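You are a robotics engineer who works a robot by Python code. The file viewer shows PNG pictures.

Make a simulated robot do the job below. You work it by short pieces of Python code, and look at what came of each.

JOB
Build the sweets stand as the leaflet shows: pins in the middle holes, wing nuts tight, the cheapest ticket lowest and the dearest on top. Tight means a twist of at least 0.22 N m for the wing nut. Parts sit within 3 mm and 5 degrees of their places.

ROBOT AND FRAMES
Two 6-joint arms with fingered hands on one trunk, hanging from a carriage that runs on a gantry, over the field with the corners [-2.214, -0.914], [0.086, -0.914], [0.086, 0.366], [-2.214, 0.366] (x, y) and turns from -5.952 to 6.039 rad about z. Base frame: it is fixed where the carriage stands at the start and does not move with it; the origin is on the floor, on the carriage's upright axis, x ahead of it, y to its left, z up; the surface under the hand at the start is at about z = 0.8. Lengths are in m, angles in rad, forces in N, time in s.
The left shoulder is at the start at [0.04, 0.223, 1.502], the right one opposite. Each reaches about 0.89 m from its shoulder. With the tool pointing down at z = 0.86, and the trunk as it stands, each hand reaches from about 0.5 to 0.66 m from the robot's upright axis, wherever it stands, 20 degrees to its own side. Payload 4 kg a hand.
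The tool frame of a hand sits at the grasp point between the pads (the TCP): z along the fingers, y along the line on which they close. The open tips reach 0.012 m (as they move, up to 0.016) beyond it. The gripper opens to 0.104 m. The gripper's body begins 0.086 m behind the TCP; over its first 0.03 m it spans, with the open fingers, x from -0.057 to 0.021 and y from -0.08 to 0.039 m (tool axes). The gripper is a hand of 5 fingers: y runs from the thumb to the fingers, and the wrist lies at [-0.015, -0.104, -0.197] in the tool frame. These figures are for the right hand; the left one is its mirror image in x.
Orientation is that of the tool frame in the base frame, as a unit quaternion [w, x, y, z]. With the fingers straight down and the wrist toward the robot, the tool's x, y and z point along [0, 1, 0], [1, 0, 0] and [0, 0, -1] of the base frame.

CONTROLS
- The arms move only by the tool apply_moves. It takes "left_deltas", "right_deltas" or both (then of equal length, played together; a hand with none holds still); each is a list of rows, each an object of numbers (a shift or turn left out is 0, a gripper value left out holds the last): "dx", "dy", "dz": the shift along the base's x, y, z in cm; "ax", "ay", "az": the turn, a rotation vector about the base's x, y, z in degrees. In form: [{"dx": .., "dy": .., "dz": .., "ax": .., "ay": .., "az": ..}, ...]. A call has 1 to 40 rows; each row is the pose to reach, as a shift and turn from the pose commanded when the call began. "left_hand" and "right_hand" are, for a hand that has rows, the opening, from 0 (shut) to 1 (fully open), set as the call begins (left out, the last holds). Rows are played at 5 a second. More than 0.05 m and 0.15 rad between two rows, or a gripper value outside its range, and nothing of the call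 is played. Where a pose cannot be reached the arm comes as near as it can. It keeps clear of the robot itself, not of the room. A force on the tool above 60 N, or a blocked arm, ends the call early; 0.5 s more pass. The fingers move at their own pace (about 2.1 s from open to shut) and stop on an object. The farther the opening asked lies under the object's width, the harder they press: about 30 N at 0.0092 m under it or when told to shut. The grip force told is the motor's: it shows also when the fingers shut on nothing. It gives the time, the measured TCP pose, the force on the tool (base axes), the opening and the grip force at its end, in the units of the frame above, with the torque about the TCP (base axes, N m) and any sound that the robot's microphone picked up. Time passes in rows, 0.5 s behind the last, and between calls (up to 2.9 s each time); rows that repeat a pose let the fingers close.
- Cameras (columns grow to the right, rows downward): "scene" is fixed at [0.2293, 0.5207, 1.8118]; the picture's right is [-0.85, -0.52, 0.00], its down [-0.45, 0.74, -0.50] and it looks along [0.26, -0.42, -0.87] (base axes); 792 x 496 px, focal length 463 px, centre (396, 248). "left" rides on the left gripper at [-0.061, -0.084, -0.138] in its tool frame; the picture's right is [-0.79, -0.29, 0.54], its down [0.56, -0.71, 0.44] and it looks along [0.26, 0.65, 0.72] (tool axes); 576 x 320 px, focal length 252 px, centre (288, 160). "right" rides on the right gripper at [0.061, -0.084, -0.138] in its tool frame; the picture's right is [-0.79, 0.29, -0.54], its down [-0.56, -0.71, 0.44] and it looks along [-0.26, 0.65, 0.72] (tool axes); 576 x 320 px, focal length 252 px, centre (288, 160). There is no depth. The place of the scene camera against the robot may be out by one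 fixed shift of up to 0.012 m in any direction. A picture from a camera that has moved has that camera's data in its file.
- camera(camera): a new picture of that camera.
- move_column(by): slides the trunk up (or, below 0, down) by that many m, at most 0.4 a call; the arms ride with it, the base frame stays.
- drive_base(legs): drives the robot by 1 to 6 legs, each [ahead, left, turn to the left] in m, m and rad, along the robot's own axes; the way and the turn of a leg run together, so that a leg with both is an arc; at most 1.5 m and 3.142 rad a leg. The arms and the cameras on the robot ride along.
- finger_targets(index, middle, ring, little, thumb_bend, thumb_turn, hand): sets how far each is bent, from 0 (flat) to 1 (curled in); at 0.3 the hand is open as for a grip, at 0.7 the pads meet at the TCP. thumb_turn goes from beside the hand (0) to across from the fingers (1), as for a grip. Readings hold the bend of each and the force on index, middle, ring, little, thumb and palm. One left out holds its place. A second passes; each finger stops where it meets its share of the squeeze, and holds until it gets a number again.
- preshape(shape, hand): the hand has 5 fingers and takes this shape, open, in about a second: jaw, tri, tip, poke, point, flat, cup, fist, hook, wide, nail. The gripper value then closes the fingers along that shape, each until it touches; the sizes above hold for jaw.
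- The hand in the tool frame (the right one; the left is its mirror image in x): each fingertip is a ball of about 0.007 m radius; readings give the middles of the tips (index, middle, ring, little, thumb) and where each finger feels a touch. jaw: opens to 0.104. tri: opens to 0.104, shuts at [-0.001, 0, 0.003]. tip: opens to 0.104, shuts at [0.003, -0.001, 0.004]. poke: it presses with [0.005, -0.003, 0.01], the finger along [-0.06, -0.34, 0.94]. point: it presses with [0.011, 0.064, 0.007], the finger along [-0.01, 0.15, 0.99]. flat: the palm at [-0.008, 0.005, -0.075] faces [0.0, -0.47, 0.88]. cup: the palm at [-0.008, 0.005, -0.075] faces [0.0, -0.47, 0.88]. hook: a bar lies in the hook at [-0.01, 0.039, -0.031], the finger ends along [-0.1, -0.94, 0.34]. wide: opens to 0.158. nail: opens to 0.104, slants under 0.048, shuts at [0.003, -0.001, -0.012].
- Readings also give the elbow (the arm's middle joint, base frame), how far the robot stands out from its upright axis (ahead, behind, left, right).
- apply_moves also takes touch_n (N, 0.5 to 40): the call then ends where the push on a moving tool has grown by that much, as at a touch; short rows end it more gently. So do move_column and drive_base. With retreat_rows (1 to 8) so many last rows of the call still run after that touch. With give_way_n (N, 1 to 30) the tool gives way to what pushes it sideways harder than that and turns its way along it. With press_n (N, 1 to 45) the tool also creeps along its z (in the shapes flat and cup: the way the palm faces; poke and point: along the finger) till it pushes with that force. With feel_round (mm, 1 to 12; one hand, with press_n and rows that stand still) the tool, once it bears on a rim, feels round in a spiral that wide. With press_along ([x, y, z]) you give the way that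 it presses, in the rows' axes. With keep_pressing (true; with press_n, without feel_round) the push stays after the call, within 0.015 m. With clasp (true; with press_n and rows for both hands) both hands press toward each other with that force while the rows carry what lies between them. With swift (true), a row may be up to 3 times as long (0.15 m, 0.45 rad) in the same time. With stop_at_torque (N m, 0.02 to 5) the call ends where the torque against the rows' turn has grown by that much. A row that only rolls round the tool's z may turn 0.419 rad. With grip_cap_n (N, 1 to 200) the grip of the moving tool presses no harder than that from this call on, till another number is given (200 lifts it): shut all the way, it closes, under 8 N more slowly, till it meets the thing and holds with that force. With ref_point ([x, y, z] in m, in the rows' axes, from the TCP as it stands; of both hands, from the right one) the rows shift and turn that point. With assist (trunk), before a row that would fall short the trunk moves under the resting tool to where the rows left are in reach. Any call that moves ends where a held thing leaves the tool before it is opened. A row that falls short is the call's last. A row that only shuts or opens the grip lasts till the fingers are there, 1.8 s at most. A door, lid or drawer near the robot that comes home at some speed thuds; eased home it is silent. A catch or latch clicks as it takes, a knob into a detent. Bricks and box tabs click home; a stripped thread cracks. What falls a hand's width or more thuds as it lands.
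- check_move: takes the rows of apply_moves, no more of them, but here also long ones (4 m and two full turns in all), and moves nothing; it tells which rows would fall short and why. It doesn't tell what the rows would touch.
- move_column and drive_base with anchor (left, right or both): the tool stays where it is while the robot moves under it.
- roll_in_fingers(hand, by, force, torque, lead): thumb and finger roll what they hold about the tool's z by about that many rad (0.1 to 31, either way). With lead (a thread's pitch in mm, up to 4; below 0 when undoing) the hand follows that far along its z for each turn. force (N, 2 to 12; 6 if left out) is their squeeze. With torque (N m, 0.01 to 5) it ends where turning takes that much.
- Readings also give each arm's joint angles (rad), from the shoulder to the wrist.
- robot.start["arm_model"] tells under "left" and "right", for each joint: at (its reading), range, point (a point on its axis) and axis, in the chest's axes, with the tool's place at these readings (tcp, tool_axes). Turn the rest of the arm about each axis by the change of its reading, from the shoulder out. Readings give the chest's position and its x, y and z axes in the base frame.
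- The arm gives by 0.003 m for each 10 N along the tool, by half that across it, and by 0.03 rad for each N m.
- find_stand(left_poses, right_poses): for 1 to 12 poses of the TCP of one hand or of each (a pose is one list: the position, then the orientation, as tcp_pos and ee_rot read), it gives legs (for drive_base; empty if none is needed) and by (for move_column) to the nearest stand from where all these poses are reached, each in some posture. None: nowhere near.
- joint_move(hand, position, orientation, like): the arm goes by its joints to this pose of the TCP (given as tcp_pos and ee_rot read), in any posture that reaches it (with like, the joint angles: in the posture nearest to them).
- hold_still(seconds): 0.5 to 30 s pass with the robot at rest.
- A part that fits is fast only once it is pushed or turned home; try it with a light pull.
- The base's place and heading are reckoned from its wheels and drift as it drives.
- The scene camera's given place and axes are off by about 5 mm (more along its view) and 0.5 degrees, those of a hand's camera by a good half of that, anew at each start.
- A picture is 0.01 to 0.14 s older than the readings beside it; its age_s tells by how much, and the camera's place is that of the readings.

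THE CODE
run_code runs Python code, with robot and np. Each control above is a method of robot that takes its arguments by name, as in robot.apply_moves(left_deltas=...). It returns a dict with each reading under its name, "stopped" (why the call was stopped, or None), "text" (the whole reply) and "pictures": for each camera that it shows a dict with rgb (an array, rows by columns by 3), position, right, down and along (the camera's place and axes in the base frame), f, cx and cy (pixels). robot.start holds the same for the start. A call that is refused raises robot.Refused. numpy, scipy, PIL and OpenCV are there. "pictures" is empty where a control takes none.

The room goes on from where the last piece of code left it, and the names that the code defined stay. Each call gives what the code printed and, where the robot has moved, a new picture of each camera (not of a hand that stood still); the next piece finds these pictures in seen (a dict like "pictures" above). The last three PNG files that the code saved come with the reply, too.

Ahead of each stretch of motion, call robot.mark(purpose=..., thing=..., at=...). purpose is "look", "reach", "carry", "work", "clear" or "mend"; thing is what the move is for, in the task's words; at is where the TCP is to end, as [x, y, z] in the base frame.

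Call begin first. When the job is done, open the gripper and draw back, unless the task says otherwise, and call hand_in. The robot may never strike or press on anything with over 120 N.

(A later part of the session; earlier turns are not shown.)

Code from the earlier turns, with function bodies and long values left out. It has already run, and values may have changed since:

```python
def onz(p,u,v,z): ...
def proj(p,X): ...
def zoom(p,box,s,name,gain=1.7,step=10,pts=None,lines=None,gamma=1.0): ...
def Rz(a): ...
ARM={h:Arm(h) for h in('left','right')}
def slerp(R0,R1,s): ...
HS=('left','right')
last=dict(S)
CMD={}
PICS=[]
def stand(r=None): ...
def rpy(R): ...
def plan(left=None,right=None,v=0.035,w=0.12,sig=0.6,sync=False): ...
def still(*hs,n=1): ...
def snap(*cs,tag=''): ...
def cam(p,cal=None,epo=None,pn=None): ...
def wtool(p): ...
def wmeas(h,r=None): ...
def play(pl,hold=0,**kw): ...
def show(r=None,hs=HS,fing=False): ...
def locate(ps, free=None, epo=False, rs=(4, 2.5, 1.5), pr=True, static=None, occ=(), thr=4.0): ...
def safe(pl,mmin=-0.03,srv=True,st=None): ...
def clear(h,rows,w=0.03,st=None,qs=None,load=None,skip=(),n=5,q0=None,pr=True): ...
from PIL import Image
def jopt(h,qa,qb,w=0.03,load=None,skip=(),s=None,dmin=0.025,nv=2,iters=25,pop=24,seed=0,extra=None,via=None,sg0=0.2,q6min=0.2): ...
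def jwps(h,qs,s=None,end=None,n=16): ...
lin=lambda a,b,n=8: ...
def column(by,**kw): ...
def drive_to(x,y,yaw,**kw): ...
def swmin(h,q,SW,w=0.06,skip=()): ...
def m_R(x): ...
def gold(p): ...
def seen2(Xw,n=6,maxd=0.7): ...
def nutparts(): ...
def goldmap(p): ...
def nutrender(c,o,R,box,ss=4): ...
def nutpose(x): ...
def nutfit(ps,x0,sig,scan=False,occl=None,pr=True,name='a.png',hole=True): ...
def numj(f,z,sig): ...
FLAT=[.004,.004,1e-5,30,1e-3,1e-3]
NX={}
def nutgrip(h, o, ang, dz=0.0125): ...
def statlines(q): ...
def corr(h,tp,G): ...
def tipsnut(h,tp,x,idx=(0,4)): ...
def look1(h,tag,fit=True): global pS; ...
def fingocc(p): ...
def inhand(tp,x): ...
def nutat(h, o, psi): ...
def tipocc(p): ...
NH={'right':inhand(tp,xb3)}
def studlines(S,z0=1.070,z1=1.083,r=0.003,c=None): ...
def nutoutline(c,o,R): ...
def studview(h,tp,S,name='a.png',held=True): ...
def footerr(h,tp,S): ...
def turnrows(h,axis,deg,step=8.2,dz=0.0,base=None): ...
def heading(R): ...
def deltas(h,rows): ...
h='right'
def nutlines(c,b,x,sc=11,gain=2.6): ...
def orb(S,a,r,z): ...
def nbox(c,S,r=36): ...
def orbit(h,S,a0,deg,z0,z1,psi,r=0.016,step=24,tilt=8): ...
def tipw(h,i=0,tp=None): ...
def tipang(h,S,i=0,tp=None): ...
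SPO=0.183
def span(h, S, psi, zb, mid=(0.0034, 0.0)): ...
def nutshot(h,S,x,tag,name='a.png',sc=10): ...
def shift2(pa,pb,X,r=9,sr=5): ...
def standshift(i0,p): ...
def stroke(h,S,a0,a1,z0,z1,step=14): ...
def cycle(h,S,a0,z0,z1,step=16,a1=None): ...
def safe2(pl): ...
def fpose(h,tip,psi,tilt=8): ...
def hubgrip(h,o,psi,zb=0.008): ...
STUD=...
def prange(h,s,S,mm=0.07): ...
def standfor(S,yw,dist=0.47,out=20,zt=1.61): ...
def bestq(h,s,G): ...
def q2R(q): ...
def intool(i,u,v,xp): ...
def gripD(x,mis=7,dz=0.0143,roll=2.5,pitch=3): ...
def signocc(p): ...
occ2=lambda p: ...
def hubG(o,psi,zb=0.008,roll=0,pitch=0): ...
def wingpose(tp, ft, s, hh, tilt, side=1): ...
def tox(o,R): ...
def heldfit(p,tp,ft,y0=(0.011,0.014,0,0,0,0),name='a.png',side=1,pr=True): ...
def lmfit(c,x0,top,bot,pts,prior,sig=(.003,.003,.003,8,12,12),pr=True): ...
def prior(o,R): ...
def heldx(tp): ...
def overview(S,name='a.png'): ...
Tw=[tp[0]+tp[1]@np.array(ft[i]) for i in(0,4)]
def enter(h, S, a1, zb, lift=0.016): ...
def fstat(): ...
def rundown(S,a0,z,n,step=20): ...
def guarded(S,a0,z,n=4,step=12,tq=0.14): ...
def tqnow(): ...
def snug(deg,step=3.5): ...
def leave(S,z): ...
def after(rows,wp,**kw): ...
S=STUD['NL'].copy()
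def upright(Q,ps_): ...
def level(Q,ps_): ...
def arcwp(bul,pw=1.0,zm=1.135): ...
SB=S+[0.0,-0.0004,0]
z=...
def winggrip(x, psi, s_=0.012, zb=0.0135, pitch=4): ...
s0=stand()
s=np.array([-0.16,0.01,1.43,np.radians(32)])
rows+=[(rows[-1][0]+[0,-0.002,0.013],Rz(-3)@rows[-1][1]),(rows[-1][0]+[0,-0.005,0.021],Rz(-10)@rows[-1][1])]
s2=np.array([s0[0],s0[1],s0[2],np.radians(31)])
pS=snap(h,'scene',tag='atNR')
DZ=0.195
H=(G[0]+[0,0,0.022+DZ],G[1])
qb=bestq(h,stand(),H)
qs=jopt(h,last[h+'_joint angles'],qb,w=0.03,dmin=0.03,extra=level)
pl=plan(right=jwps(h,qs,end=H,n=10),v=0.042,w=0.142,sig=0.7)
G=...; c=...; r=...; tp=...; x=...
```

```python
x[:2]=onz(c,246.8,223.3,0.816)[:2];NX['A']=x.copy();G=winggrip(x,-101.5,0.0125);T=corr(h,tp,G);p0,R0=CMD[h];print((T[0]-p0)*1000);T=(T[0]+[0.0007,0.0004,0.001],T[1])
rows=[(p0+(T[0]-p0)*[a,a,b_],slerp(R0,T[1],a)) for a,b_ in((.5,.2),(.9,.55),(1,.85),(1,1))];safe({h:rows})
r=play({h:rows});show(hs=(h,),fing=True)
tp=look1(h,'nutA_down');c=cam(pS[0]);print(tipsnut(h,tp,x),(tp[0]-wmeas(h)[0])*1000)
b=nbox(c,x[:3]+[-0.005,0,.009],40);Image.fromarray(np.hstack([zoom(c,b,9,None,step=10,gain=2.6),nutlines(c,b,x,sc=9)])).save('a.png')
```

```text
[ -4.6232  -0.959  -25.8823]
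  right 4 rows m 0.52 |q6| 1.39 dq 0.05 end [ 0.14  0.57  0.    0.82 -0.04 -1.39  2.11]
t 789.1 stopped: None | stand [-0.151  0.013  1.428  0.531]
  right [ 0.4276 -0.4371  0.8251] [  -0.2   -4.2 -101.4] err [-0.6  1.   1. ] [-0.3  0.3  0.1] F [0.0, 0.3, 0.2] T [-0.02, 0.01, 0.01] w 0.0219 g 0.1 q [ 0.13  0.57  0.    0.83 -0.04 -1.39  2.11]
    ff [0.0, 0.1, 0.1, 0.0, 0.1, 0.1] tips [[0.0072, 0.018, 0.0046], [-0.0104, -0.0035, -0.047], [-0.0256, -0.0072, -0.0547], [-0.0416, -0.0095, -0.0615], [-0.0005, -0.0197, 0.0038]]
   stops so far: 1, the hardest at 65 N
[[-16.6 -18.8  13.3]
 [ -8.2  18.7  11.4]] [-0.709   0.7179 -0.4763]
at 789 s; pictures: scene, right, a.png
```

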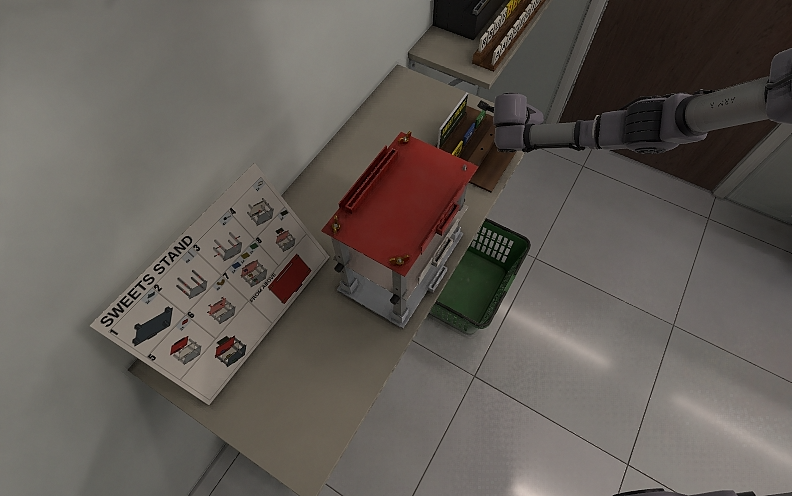

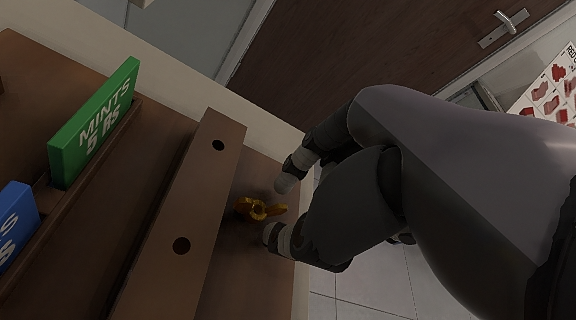

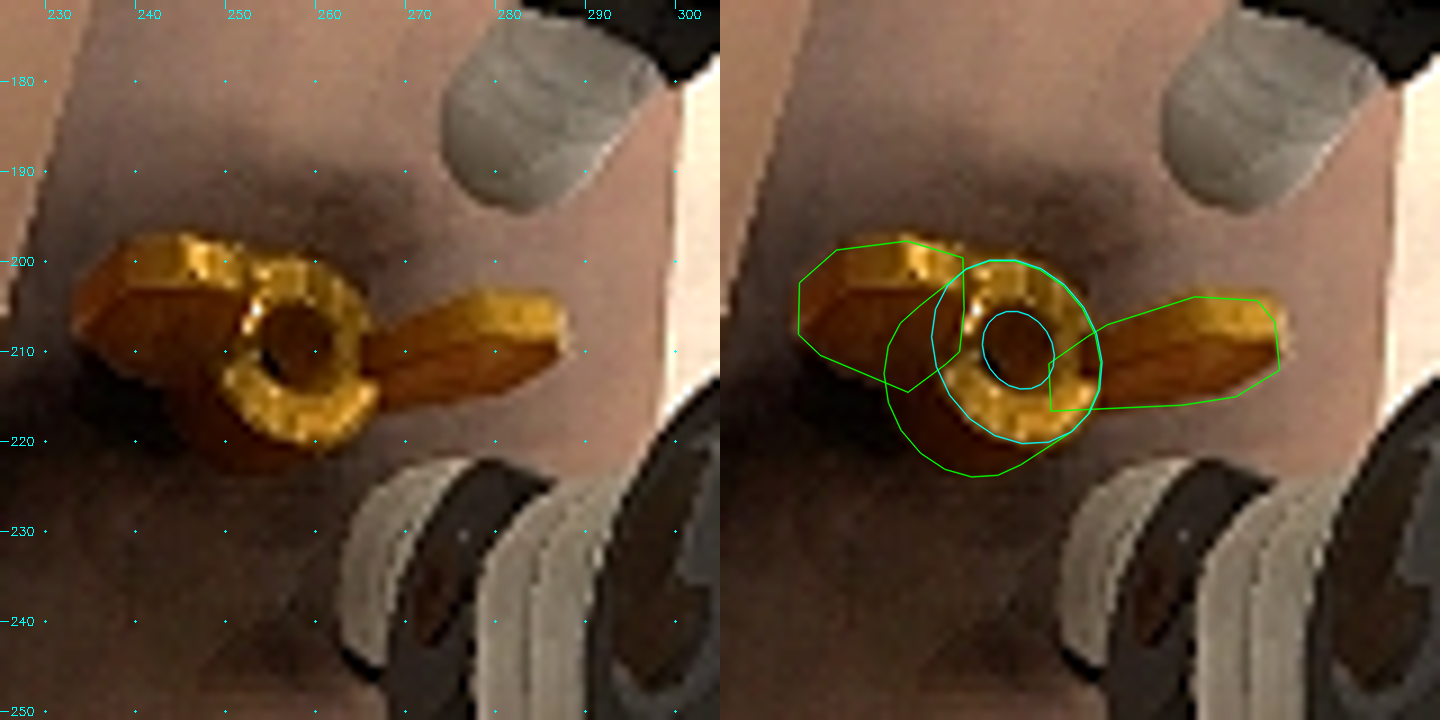

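```python
r=play(still(h,n=5),right_hand=0.0,grip_cap_n=8);show(hs=(h,),fing=True);print(last.get(h+'_touch'))
tp=look1(h,'nutA_shut');c=cam(pS[0]);bb=(228,190,294,232)
Image.fromarray(np.vstack([zoom(c,bb,20,None,step=5,gain=3.0,gamma=0.85),nutlines(c,bb,x,sc=20)])).save('a.png');print((tp[0]-wmeas(h)[0])*1000)
```

```text
t 791.3 stopped: None | stand [-0.151  0.013  1.428  0.531]
  right [ 0.4276 -0.4371  0.8251] [  -0.2   -4.2 -101.4] err [-0.6  1.   1. ] [-0.3  0.3  0.1] F [-0.5, 0.3, -0.7] T [-0.02, 0.04, 0.02] w 0.0 g 8.4 q [ 0.13  0.57  0.    0.83 -0.04 -1.39  2.11]
    ff [7.1, 0.0, 0.1, 0.1, 7.1, 0.0] tips [[0.0066, 0.005, 0.0037], [-0.0098, -0.0046, -0.0558], [-0.0273, -0.0061, -0.0644], [-0.0421, -0.009, -0.0677], [-0.0012, -0.0077, 0.0031]]
   stops so far: 1, the hardest at 65 N
[[0.0027, 0.0005, 0.0033], None, None, None, [0.0025, -0.0027, 0.0027]]
[-0.7171  0.8404 -0.5831]
at 791 s; pictures: scene, right, a.png
```

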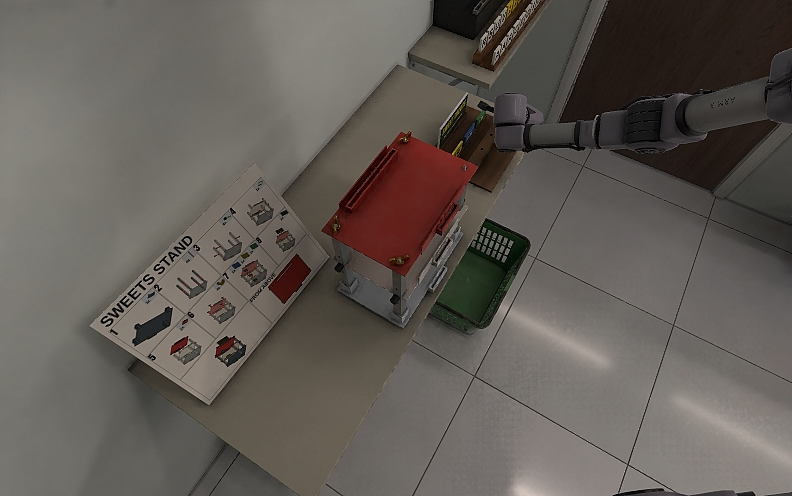

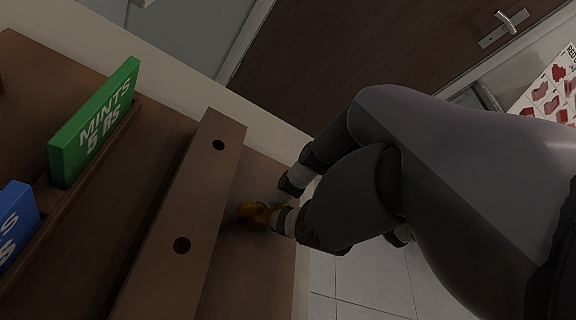

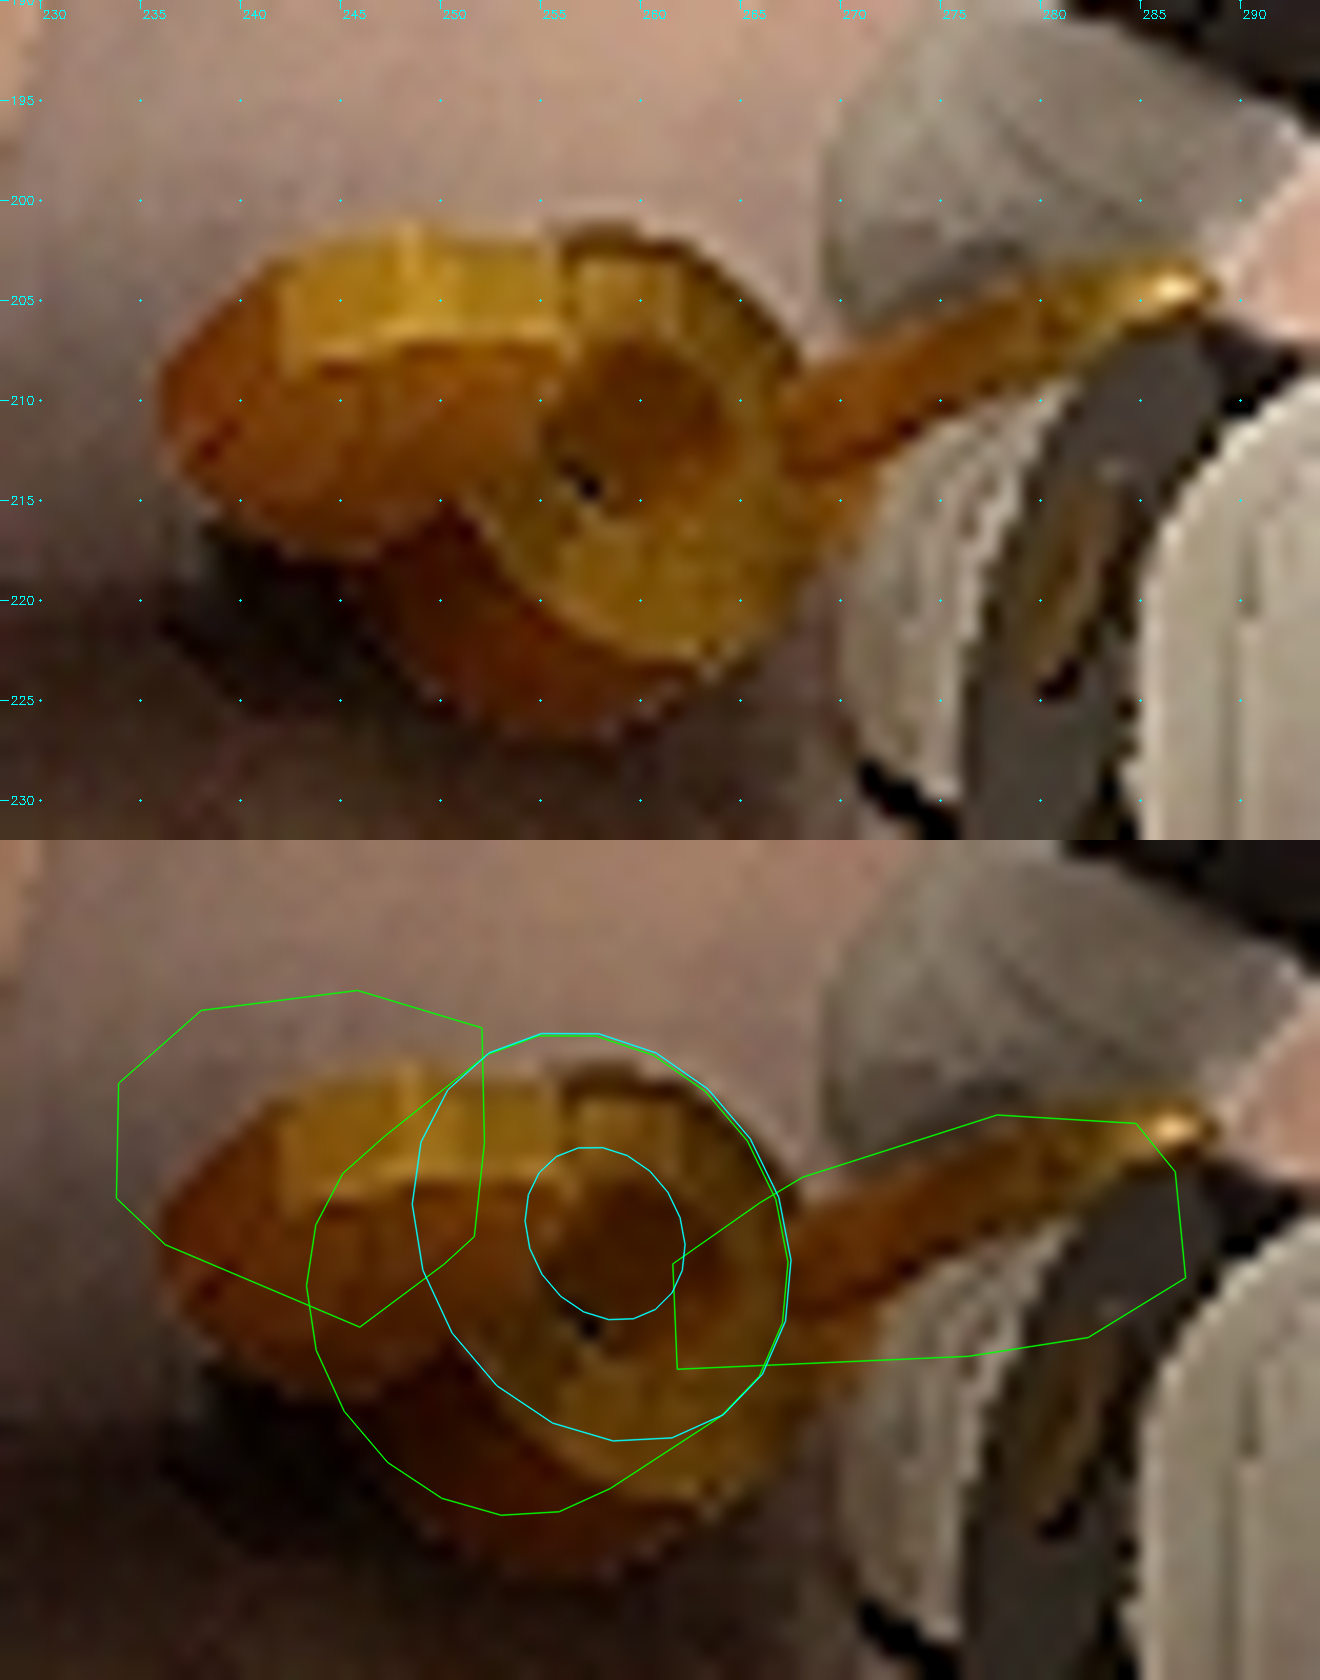

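```python
S=STUD['NR'].copy();robot.mark(purpose='carry',thing='wing nut',at=list(S+[0,0,0.01]))
p0,R0=CMD[h];r=play({h:[(p0+[0,0,d],R0) for d in(.005,.015,.028,.036)]});print(r['stopped'],fstat())
if not r['stopped']:
    r=column(1.62-stand()[2]);print(fstat(),last[h+'_fingertips'][0],last[h+'_fingertips'][4])
    tp=look1(h,'nutA_up');c=cam(pS[0]);zoom(c,bb,22,'a.png',step=5,gain=3.0,gamma=0.85)
```

```text
None ff 7.9 8.0 Tz 0.01 w 0.0000
t 795.4 stopped: None | stand [-0.15   0.013  1.616  0.531]
  left [0.2959 0.5933 1.2876] [-14.   47.8 110.8] err [3.9 2.4 0.5] [-0.  -0.  -0.3] F [0.4, -0.6, 1.2] T [-0.03, 0.02, 0.01] w 0.0657 g 0.2 q [ 0.88  0.13  0.    1.04  0.3  -1.77  1.56]
  right [ 0.4264 -0.4376  1.0515] [  -0.2   -4.2 -101.4] err [-1.8  0.5 -0.8] [-0.3  0.3  0.1] F [0.2, 0.4, -0.2] T [-0.03, -0.01, 0.0] w 0.0 g 8.1 q [ 0.03  0.63  0.    1.06  0.04 -1.54  2.12]
   stops so far: 1, the hardest at 65 N
ff 8.5 8.3 Tz 0.00 w 0.0000 [0.0066, 0.005, 0.0037] [0.0011, -0.0084, 0.0036]
at 795 s; pictures: scene, right, left, a.png
```

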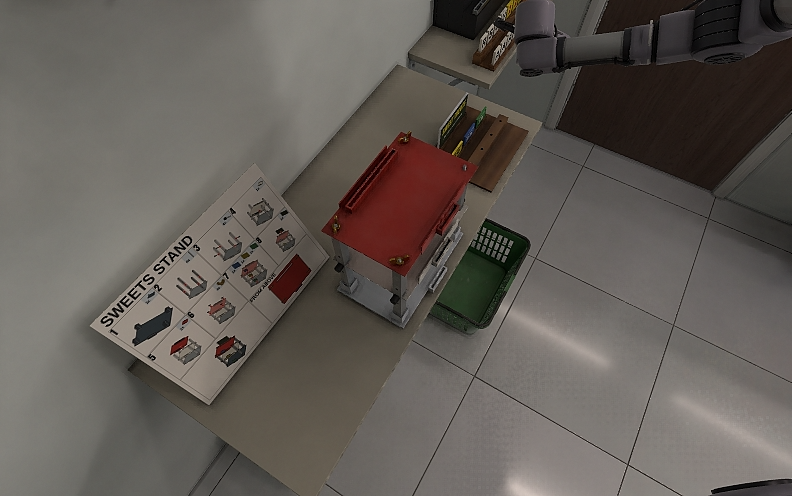

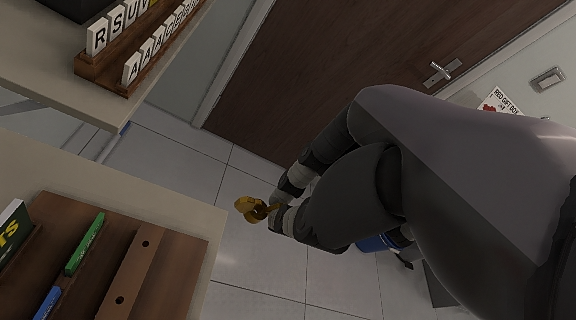

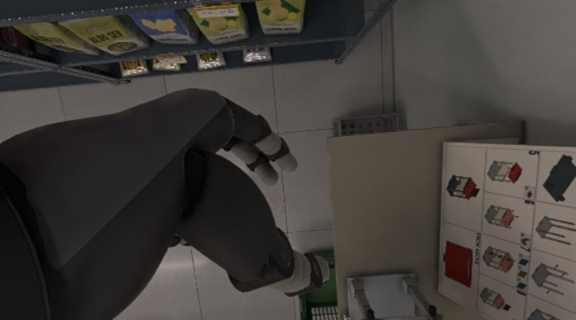

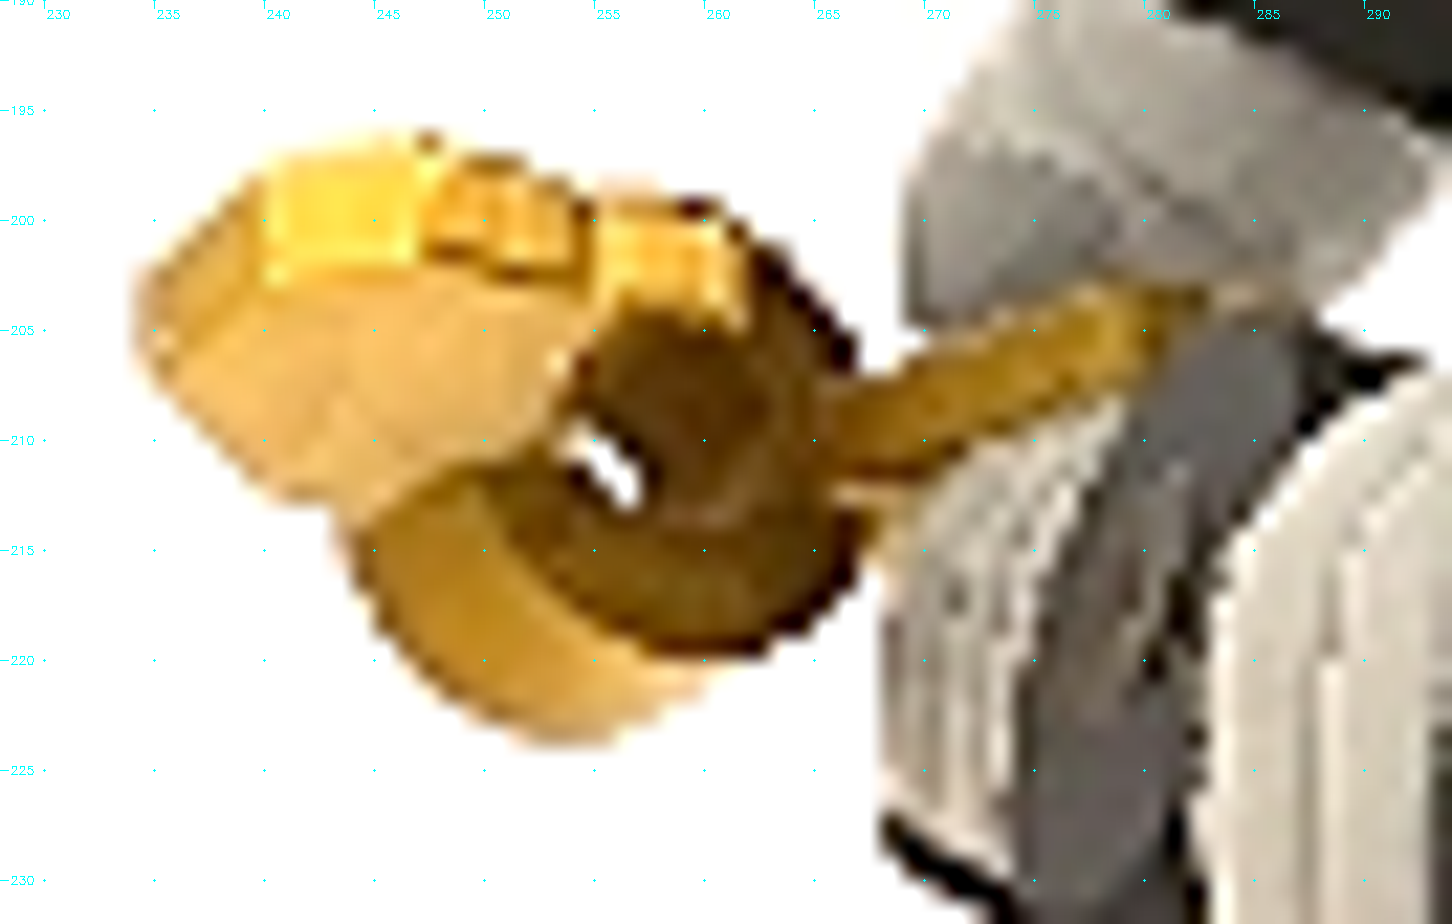

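```python
def fitA(c,tp,top,bot,V,hole,x0,d=0.0):
    global Tw
    ft=last[h+'_fingertips'];Tw=[tp[0]+tp[1]@np.array(ft[i]) for i in(0,4)];o,R=nutpose(x0)
    sn=-1 if proj(c,o+R@[.015,0,.018])[0]>proj(c,o+R@[-.015,0,.018])[0] else 1
    t=0.0019*(1 if proj(c,o+R@[0,.002,.018])[1]>proj(c,o+R@[0,-.002,.018])[1] else -1)
    M=[(.0095,t,.0175),(.0143,t,.0186),(.018,t,.0155),(.018,t,.0095),(.0143,-t,.0186),(.018,-t,.0155),(.018,-t,.0095)]
    pts=[((sn*a,b_,c_),u,sg) for (a,b_,c_),u,sg in zip(M,V,(.9,.7,.7,.9,.7,.7,1.1))]+[((0,0,.0078),hole,.7)]
    xs=lmfit(c,x0,np.array(top),np.array(bot),pts,lambda o,R:[0.0]);rayd=(xs[:3]-c['position']);rayd/=np.linalg.norm(rayd)
    for k in(0,2,4,6):
        x=xs.copy();x[:3]+=rayd*k/1000;print(k,np.round(inhand(tp,x)[0]*1000,1),tipsnut(h,tp,x).tolist())
    return xs,rayd
x0=tox(*wingpose(tp,last[h+'_fingertips'],0.012,0.0125,3))
xs,rayd=fitA(c,tp,[(249.4,211.8),(250.8,214.8),(253.3,217.6),(256.5,219.5),(260,220),(263,219.5),(265.8,217.5),(267.3,214),(266.8,206),(264,201.5),(260,199)],
  [(243.2,214.5),(245,218.6),(247.8,221.6),(251,223.4),(254,224),(257,223)],[(254.7,203.3),(247.3,201.8),(240.3,202.8),(235.2,206.7),(247.3,196),(240,197.2),(234,202.5)],(258.2,209.2),x0)
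Image.fromarray(nutlines(c,bb,xs,sc=22,gain=2.6)).save('a.png')
tq=wtool(PICS[[p['i'] for p in PICS if p['tag']=='nutA_down' and p['cam']=='right'][0]]);print('on tray',np.round(inhand(tq,NX['A'])[0]*1000,1))
```

```text
[   0.4449   -0.4303    1.0414 -166.374     0.1177    4.247 ] +- [0.0008 0.0008 0.0016 1.1603 1.1097 0.7624] cost 7.4 axis [-0.072 -0.015  0.997]
[-0.7 -0.9 -0.8 -0.5  0.2  0.2  0.   0.5 -0.4 -1.  -0.6  0.3  0.2  0.1 -0.1 -0.5 -0.  -0.7  1.   0.9  0.6 -1.3  0.5 -1.   0.1  0.7  0.1 -0.9 -0.4  0.3 -1.6
  0.5 -0.1  0.   0.3  0.4  0.6  0.1 -0.1  0.1]
0 [ 17.3 -10.2   9. ] [[15.4, 8.9, 7.6], [14.8, -5.6, 6.7]]
2 [16.8 -9.3 10.8] [[14.4, 8.2, 9.2], [13.8, -6.3, 8.3]]
4 [16.3 -8.4 12.5] [[13.4, 7.5, 10.8], [12.8, -6.9, 9.9]]
6 [15.8 -7.5 14.2] [[12.4, 6.8, 12.4], [11.8, -7.6, 11.5]]
on tray [14.6 -6.9 16.1]
at 795 s; pictures: a.png
```

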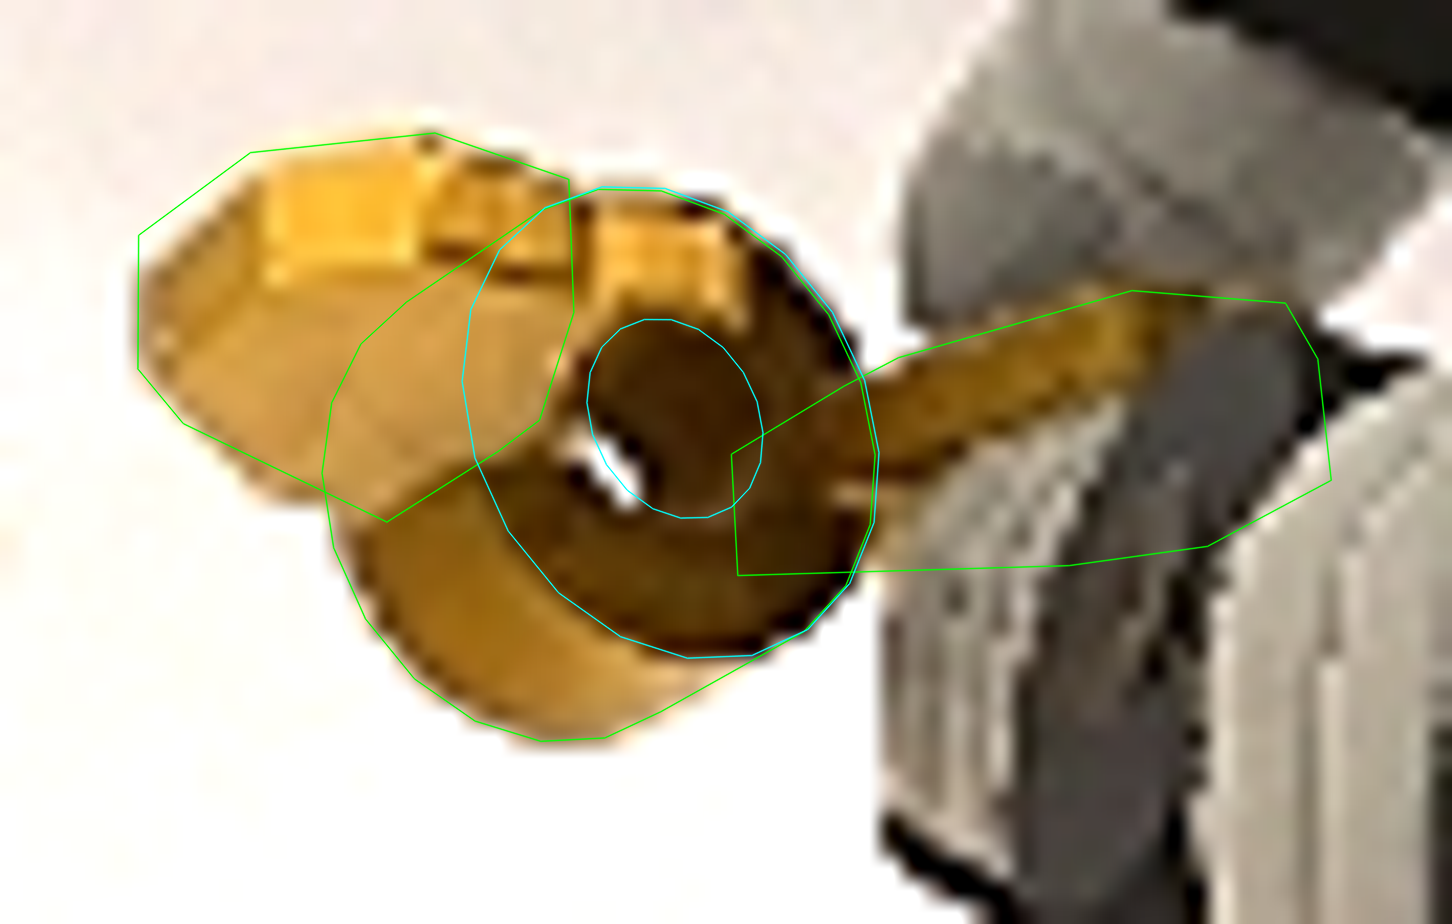

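```python
x=xs.copy();x[:3]+=rayd*0.0065;NH[h]=inhand(tp,x);PSP=5
CMD[h]=(CMD[h][0]+[-0.001,0.0005,-0.0005],CMD[h][1])
H=nutat(h,S+[0,0,0.009],PSP);up=(H[0]+[0,0,0.018],H[1]);print(rpy(H[1]))
LOAD=(np.array([NH[h][0]+NH[h][1]@[a,0,z_] for a,z_ in((0,.006),(.013,.013),(-.013,.013))]),np.array([.008,.006,.006]))
p0,R0=CMD[h];W=[]
for t in(0.25,0.5,0.75):
    p=p0+(up[0]-p0)*t;p[0]+=0.02*np.sin(np.pi*t);p[2]=p0[2]+(up[0][2]+0.004-p0[2])*min(1,t/0.7);W.append((p,slerp(R0,up[1],t)))
pl=plan(right=W+[up,(H[0],H[1],0.012)],v=0.04,w=0.14,sig=0.7);safe(pl);clear(h,pl[h],w=0.002,load=LOAD)
r=play(pl);show(hs=(h,),fing=True)
pS=snap(h,'scene',tag='nutA_over');locate(pS[:1],epo=True,rs=(5,3,2,1.5));tp=wtool(pS[0]);c=cam(pS[0]);b=overview(S)
```

```text
[-4.1 -5.8  5.2]
  right 18 rows m 0.33 |q6| 1.02 dq 0.15 end [-0.07  0.13  0.    1.73 -0.29 -1.02  0.55]
  clear right post-1-1-load0 7mm@17; post-1-1-hand24 14mm@17; redT-load0 20mm@17; redT-hand24 27mm@17; redTl-load2 30mm@17
t 800.0 stopped: None | stand [-0.15   0.013  1.616  0.531]
  right [ 0.4411 -0.073   1.1107] [-4.4 -6.1  5.2] err [-1.4  1.8  2.3] [-0.2 -0.3 -0. ] F [-0.7, 0.3, -0.8] T [-0.01, 0.01, 0.01] w 0.0 g 8.0 q [-0.08  0.13  0.    1.74 -0.3  -1.02  0.54]
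    ff [8.0, 0.0, 0.0, 0.1, 8.1, 0.0] tips [[0.0066, 0.005, 0.0037], [-0.0105, -0.0033, -0.0588], [-0.0267, -0.0053, -0.0652], [-0.0431, -0.0069, -0.0693], [0.0005, -0.0081, 0.003]]
   stops so far: 1, the hardest at 65 N
epo [ 0.0034  0.0012 -0.0032] r/B:27(0.20) r/S-1-1:34(0.19) r/SHs:21(0.41) r/TT:96(0.26)
foot-stud [-0.   0.9  9. ]
at 800 s; pictures: scene, right, a.png
```

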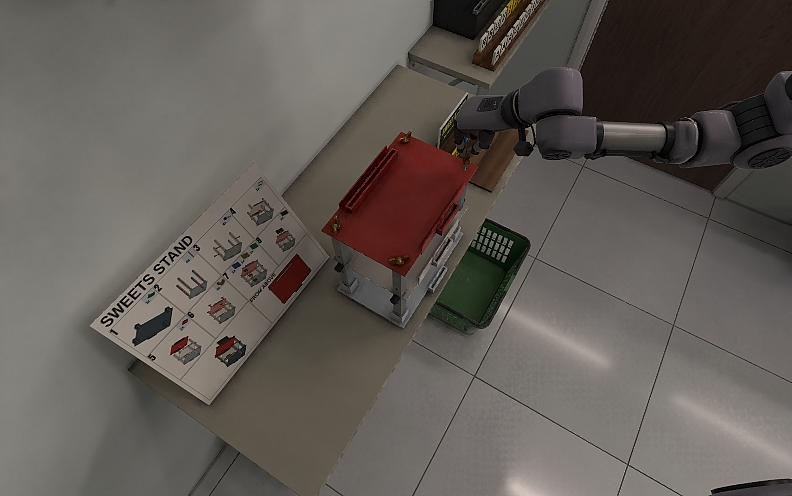

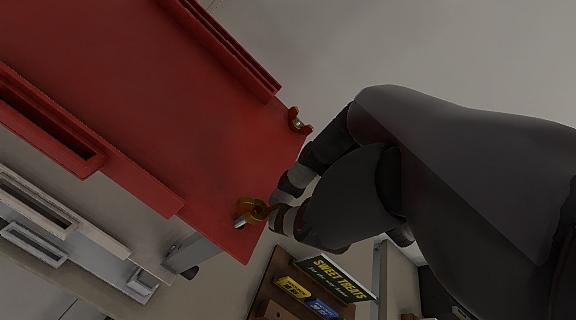

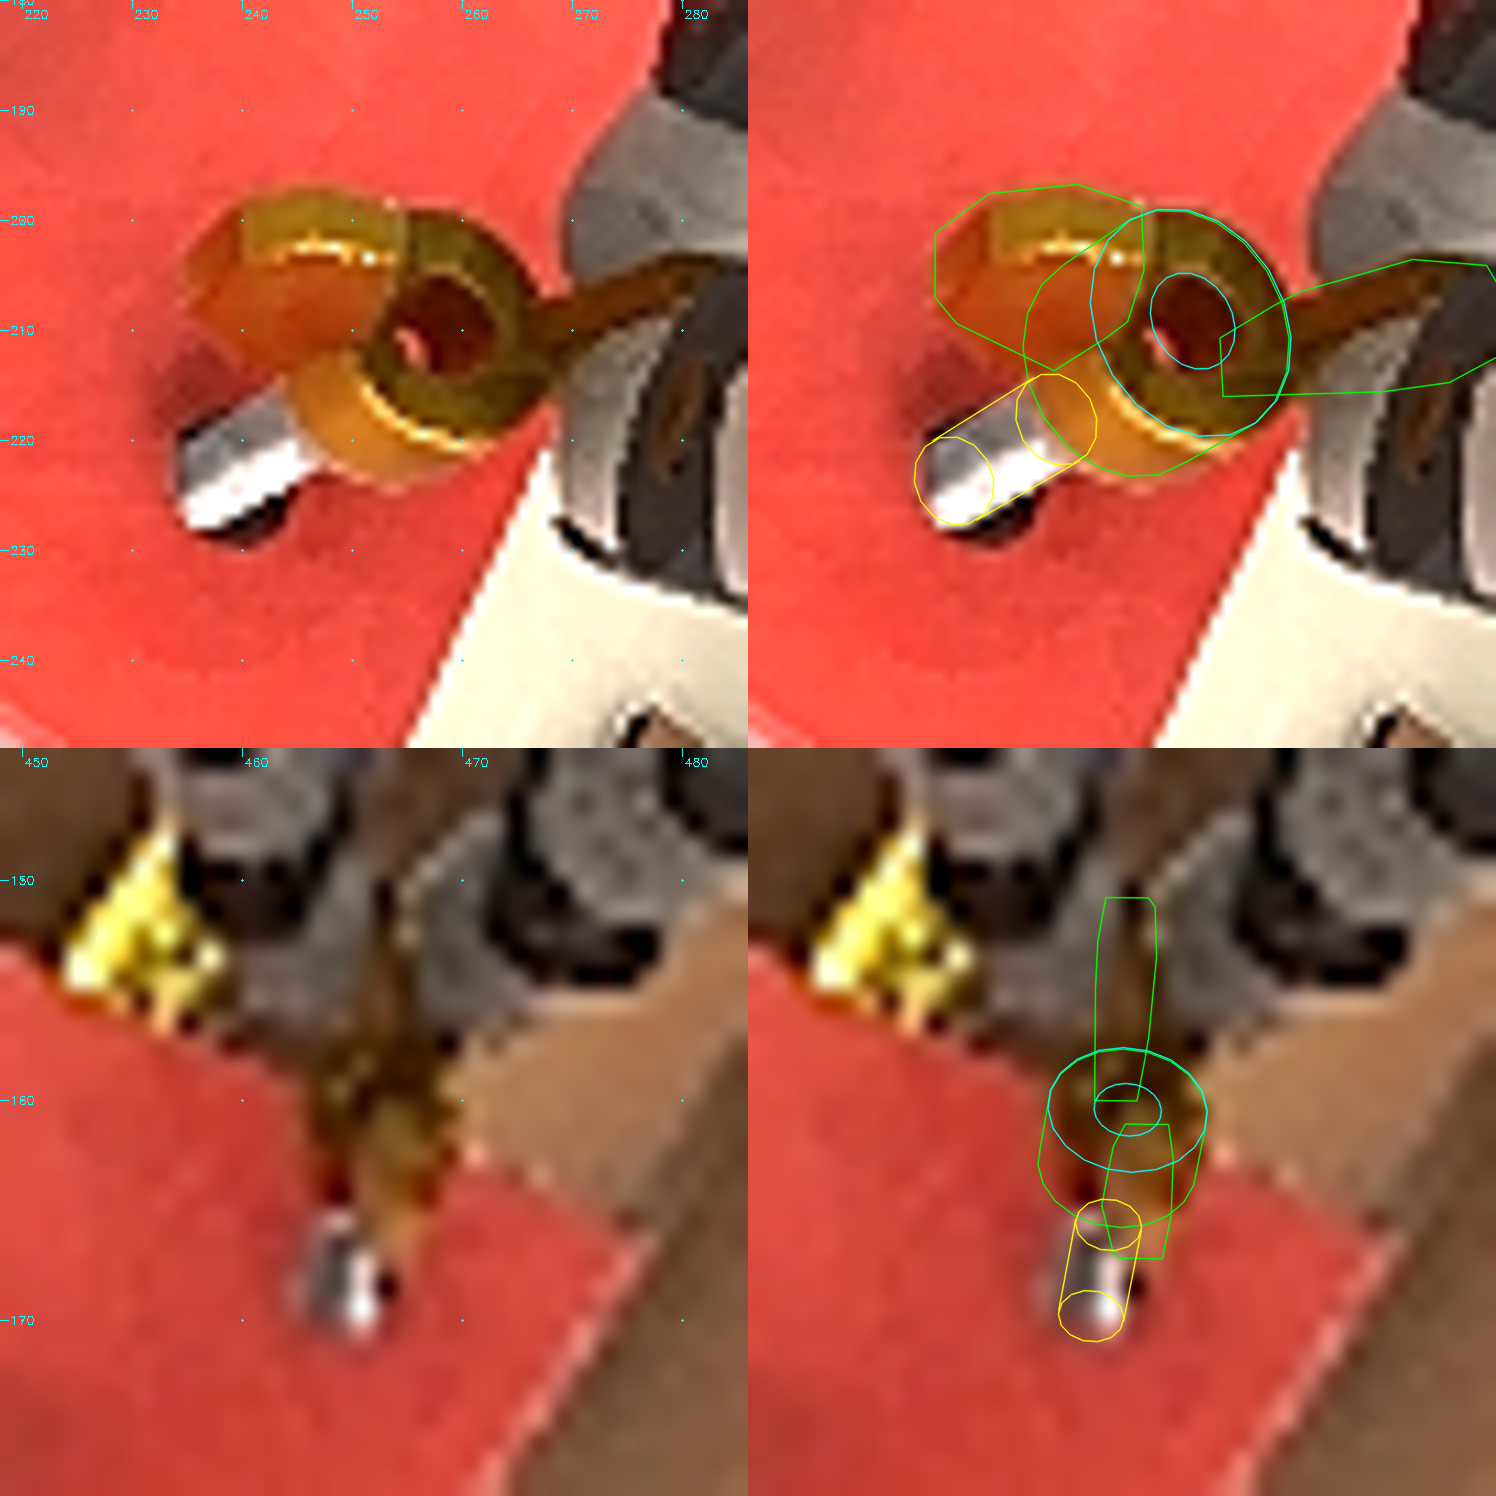

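```python
z0=wmeas(h)[0][2];p0,R0=CMD[h]
rows=[(p0+np.array([dx+.3,dy-.4,dz])/1000,R0) for dx,dy,dz in((0,0,-2.5),(0,0,-4.5),(0,0,-5.5),(0,0,-5.5),(.3,.2,-5.5),(-.1,.4,-5.5),(-.4,0,-5.5),(-.1,-.4,-5.5),(.2,-.2,-5.5),(0,0,-5.5),(0,0,-5.5))]
r=play({h:rows},press_n=2.4,press_along=[0,0,-1]);show(hs=(h,),fing=True);print('sank',(z0-wmeas(h)[0][2])*1000,last.get(h+'_touch'))
tp=look1(h,'nutA_on');c=cam(pS[0]);b=overview(S)
```

```text
t 802.6 stopped: None | stand [-0.15   0.013  1.616  0.531]
  right [ 0.4426 -0.075   1.0942] [-4.4 -6.   5.4] err [0. 0. 0.] [0. 0. 0.] F [0.9, 1.0, -0.3] T [0.02, 0.04, 0.04] w 0.0 g 7.8 q [-0.09  0.13  0.    1.69 -0.31 -0.97  0.56]
    ff [8.5, 0.0, 0.0, 0.0, 8.3, 0.1] tips [[0.0063, 0.0063, 0.0028], [-0.0105, -0.0033, -0.0588], [-0.0267, -0.0053, -0.0652], [-0.0431, -0.0069, -0.0693], [0.0002, -0.0071, 0.0032]]
   stops so far: 1, the hardest at 65 N
sank 16.499999999999957 [[0.0041, 0.0014, 0.004], None, None, None, [0.0014, -0.0016, 0.0032]]
foot-stud [ 0.1  0.3 -7.4]
at 803 s; pictures: scene, right, a.png
```

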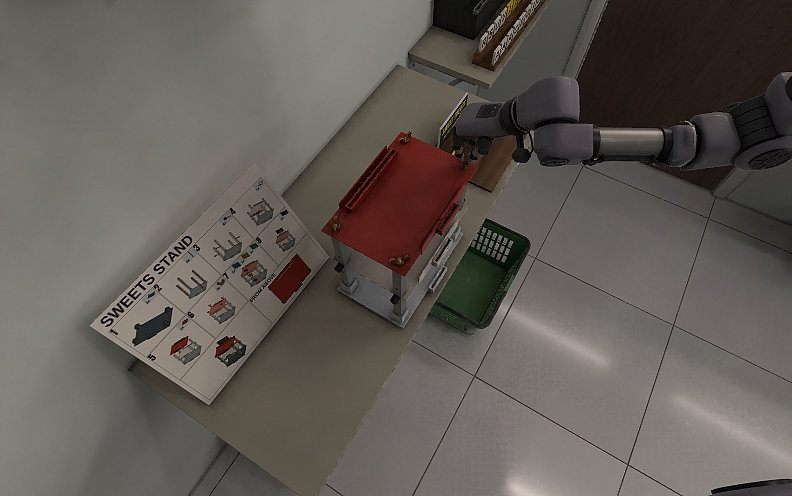

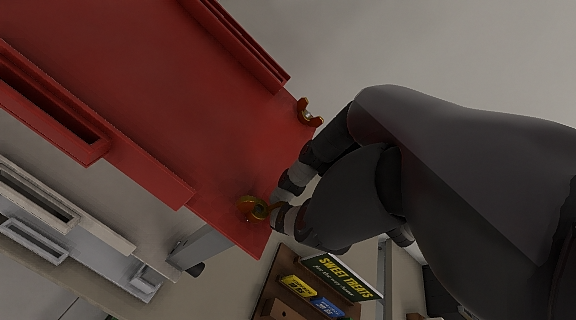

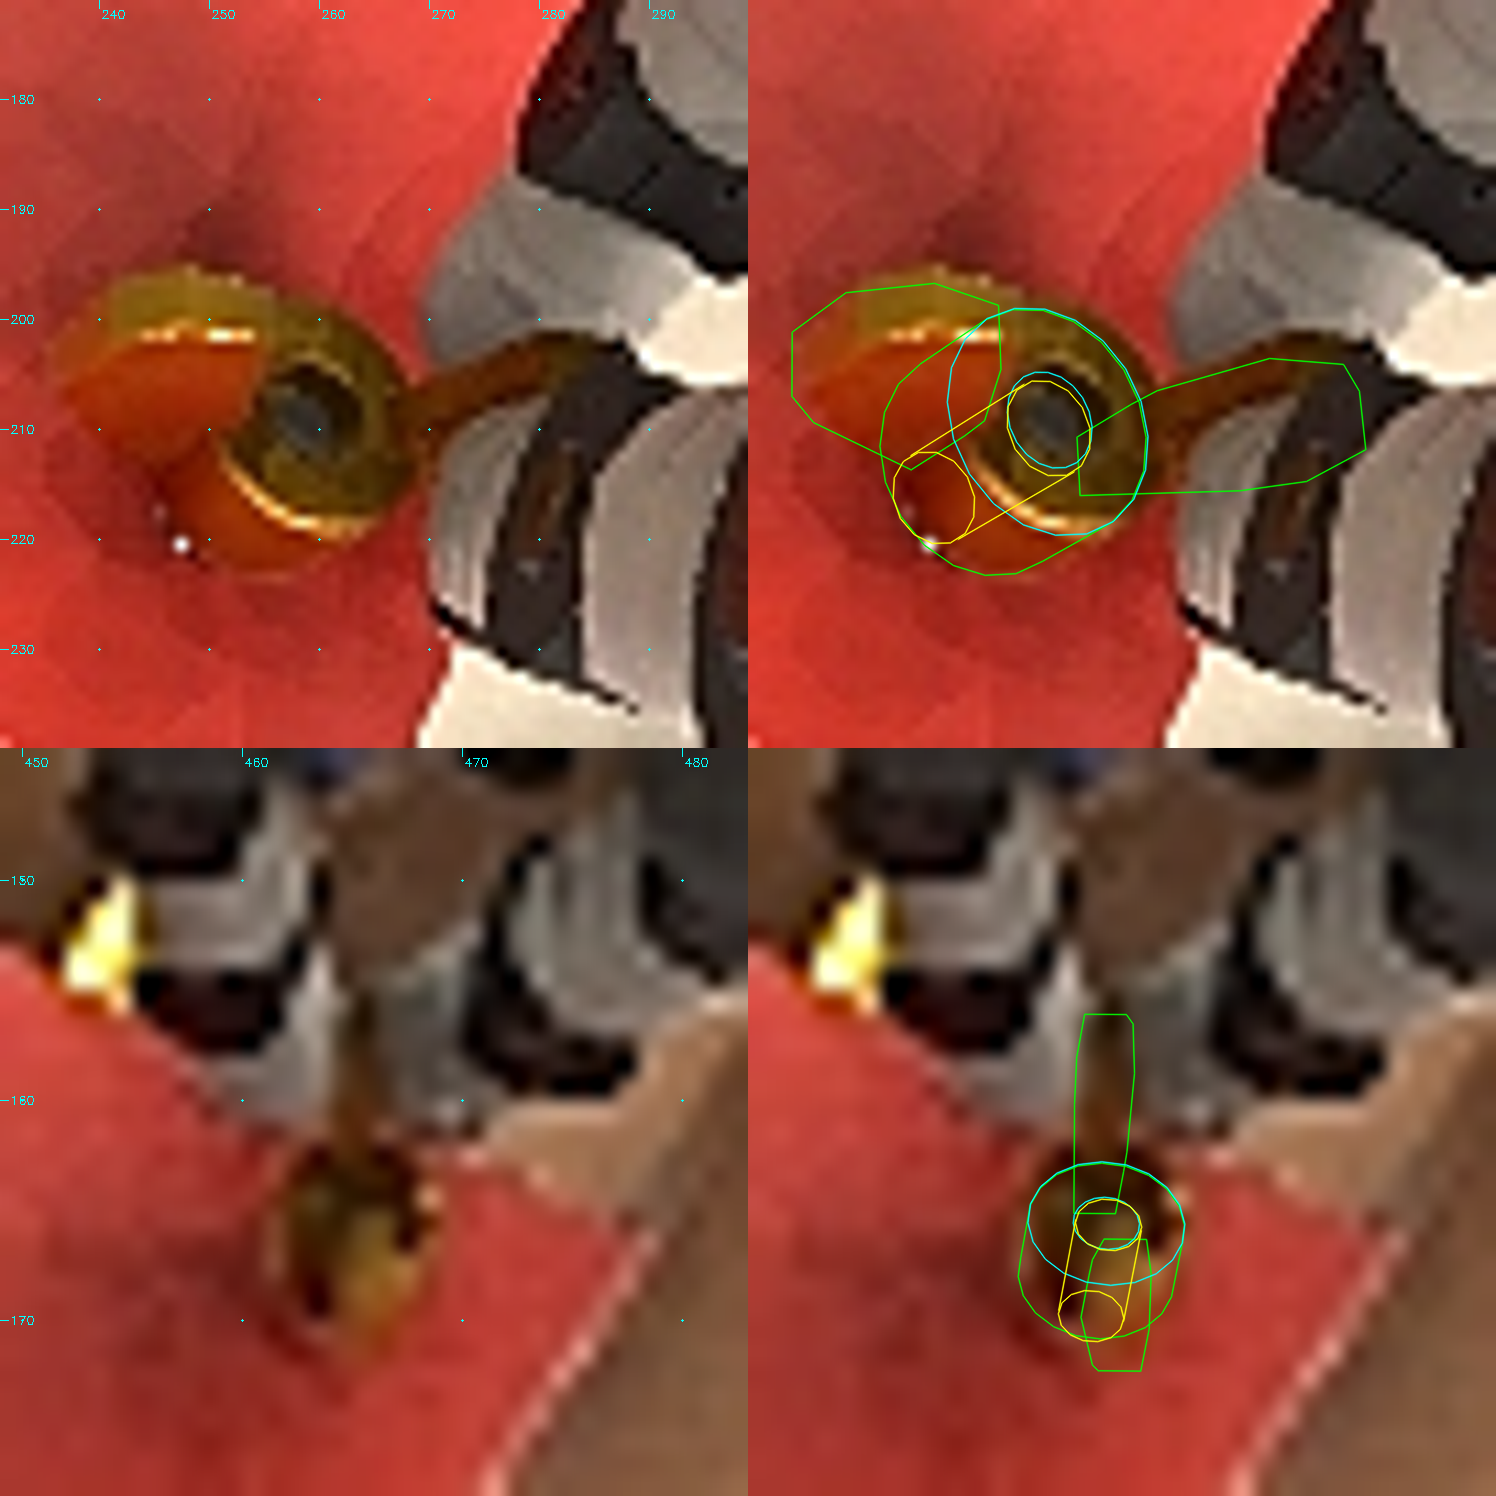

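```python
import inspect
print(SPO,NH,S,h,tp)
print(wmeas(h), stand())
```

```text
0.183 {'right': (array([ 0.0157, -0.0073,  0.0146]), array([[-0.9037,  0.4221, -0.0714],
       [ 0.4144,  0.9044,  0.1015],
       [ 0.1074,  0.0621, -0.9923]]))} [ 0.4355 -0.0608  1.083 ] right (array([ 0.4427, -0.0743,  1.0921]), array([[-0.0886,  0.9899,  0.1106],
       [ 0.993 ,  0.0965, -0.0687],
       [-0.0787,  0.1038, -0.9915]]))
(array([ 0.4426, -0.075 ,  1.0942]), array([[-0.0861,  0.9902,  0.1102],
       [ 0.9934,  0.0937, -0.0658],
       [-0.0755,  0.1038, -0.9917]])) [-0.1502, 0.0126, 1.6161, 0.5311409739893923]
at 803 s; pictures: none, as the robot has not moved
```

```python
robot.mark(purpose='work',thing='wing nut',at=[float(x) for x in S])
ax=S+(wmeas(h)[0]-tp[0])*[.5,.5,0]
rows=turnrows(h,ax,-65,8.3)
safe2({h:rows})
r=play({h:rows},press_n=2.0,press_along=[0,0,-1],stop_at_torque=0.15)
show(r,hs=[h],fing=True)
tp,c,b=nutshot(h,S,(1.0745,71),'nr1')
```

```text
t 804.8 stopped: None | stand [-0.15   0.012  1.616  0.531]
  right [ 0.4253 -0.0743  1.0908] [ -4.   -5.9 -59.6] err [0. 0. 0.] [0. 0. 0.] F [2.5, -0.8, 2.7] T [-0.01, -0.03, 0.01] w 0.0 g 8.5 q [ 0.2  -0.06  0.    1.29 -0.81 -1.58  1.59]
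    ff [9.8, 0.0, 0.1, 0.0, 7.8, 0.1] tips [[0.0056, 0.0059, 0.005], [-0.0105, -0.0033, -0.0588], [-0.0267, -0.0053, -0.0652], [-0.0431, -0.0069, -0.0693], [-0.001, -0.006, 0.0025]]
   stops so far: 1, the hardest at 65 N
index [-96.   16.2   2.2] thumb [-146.3   16.1    3.9] [[0.0037, 0.002, 0.0043], None, None, None, [0.0014, -0.0021, 0.0026]]
at 805 s; pictures: scene, right, a.png
```

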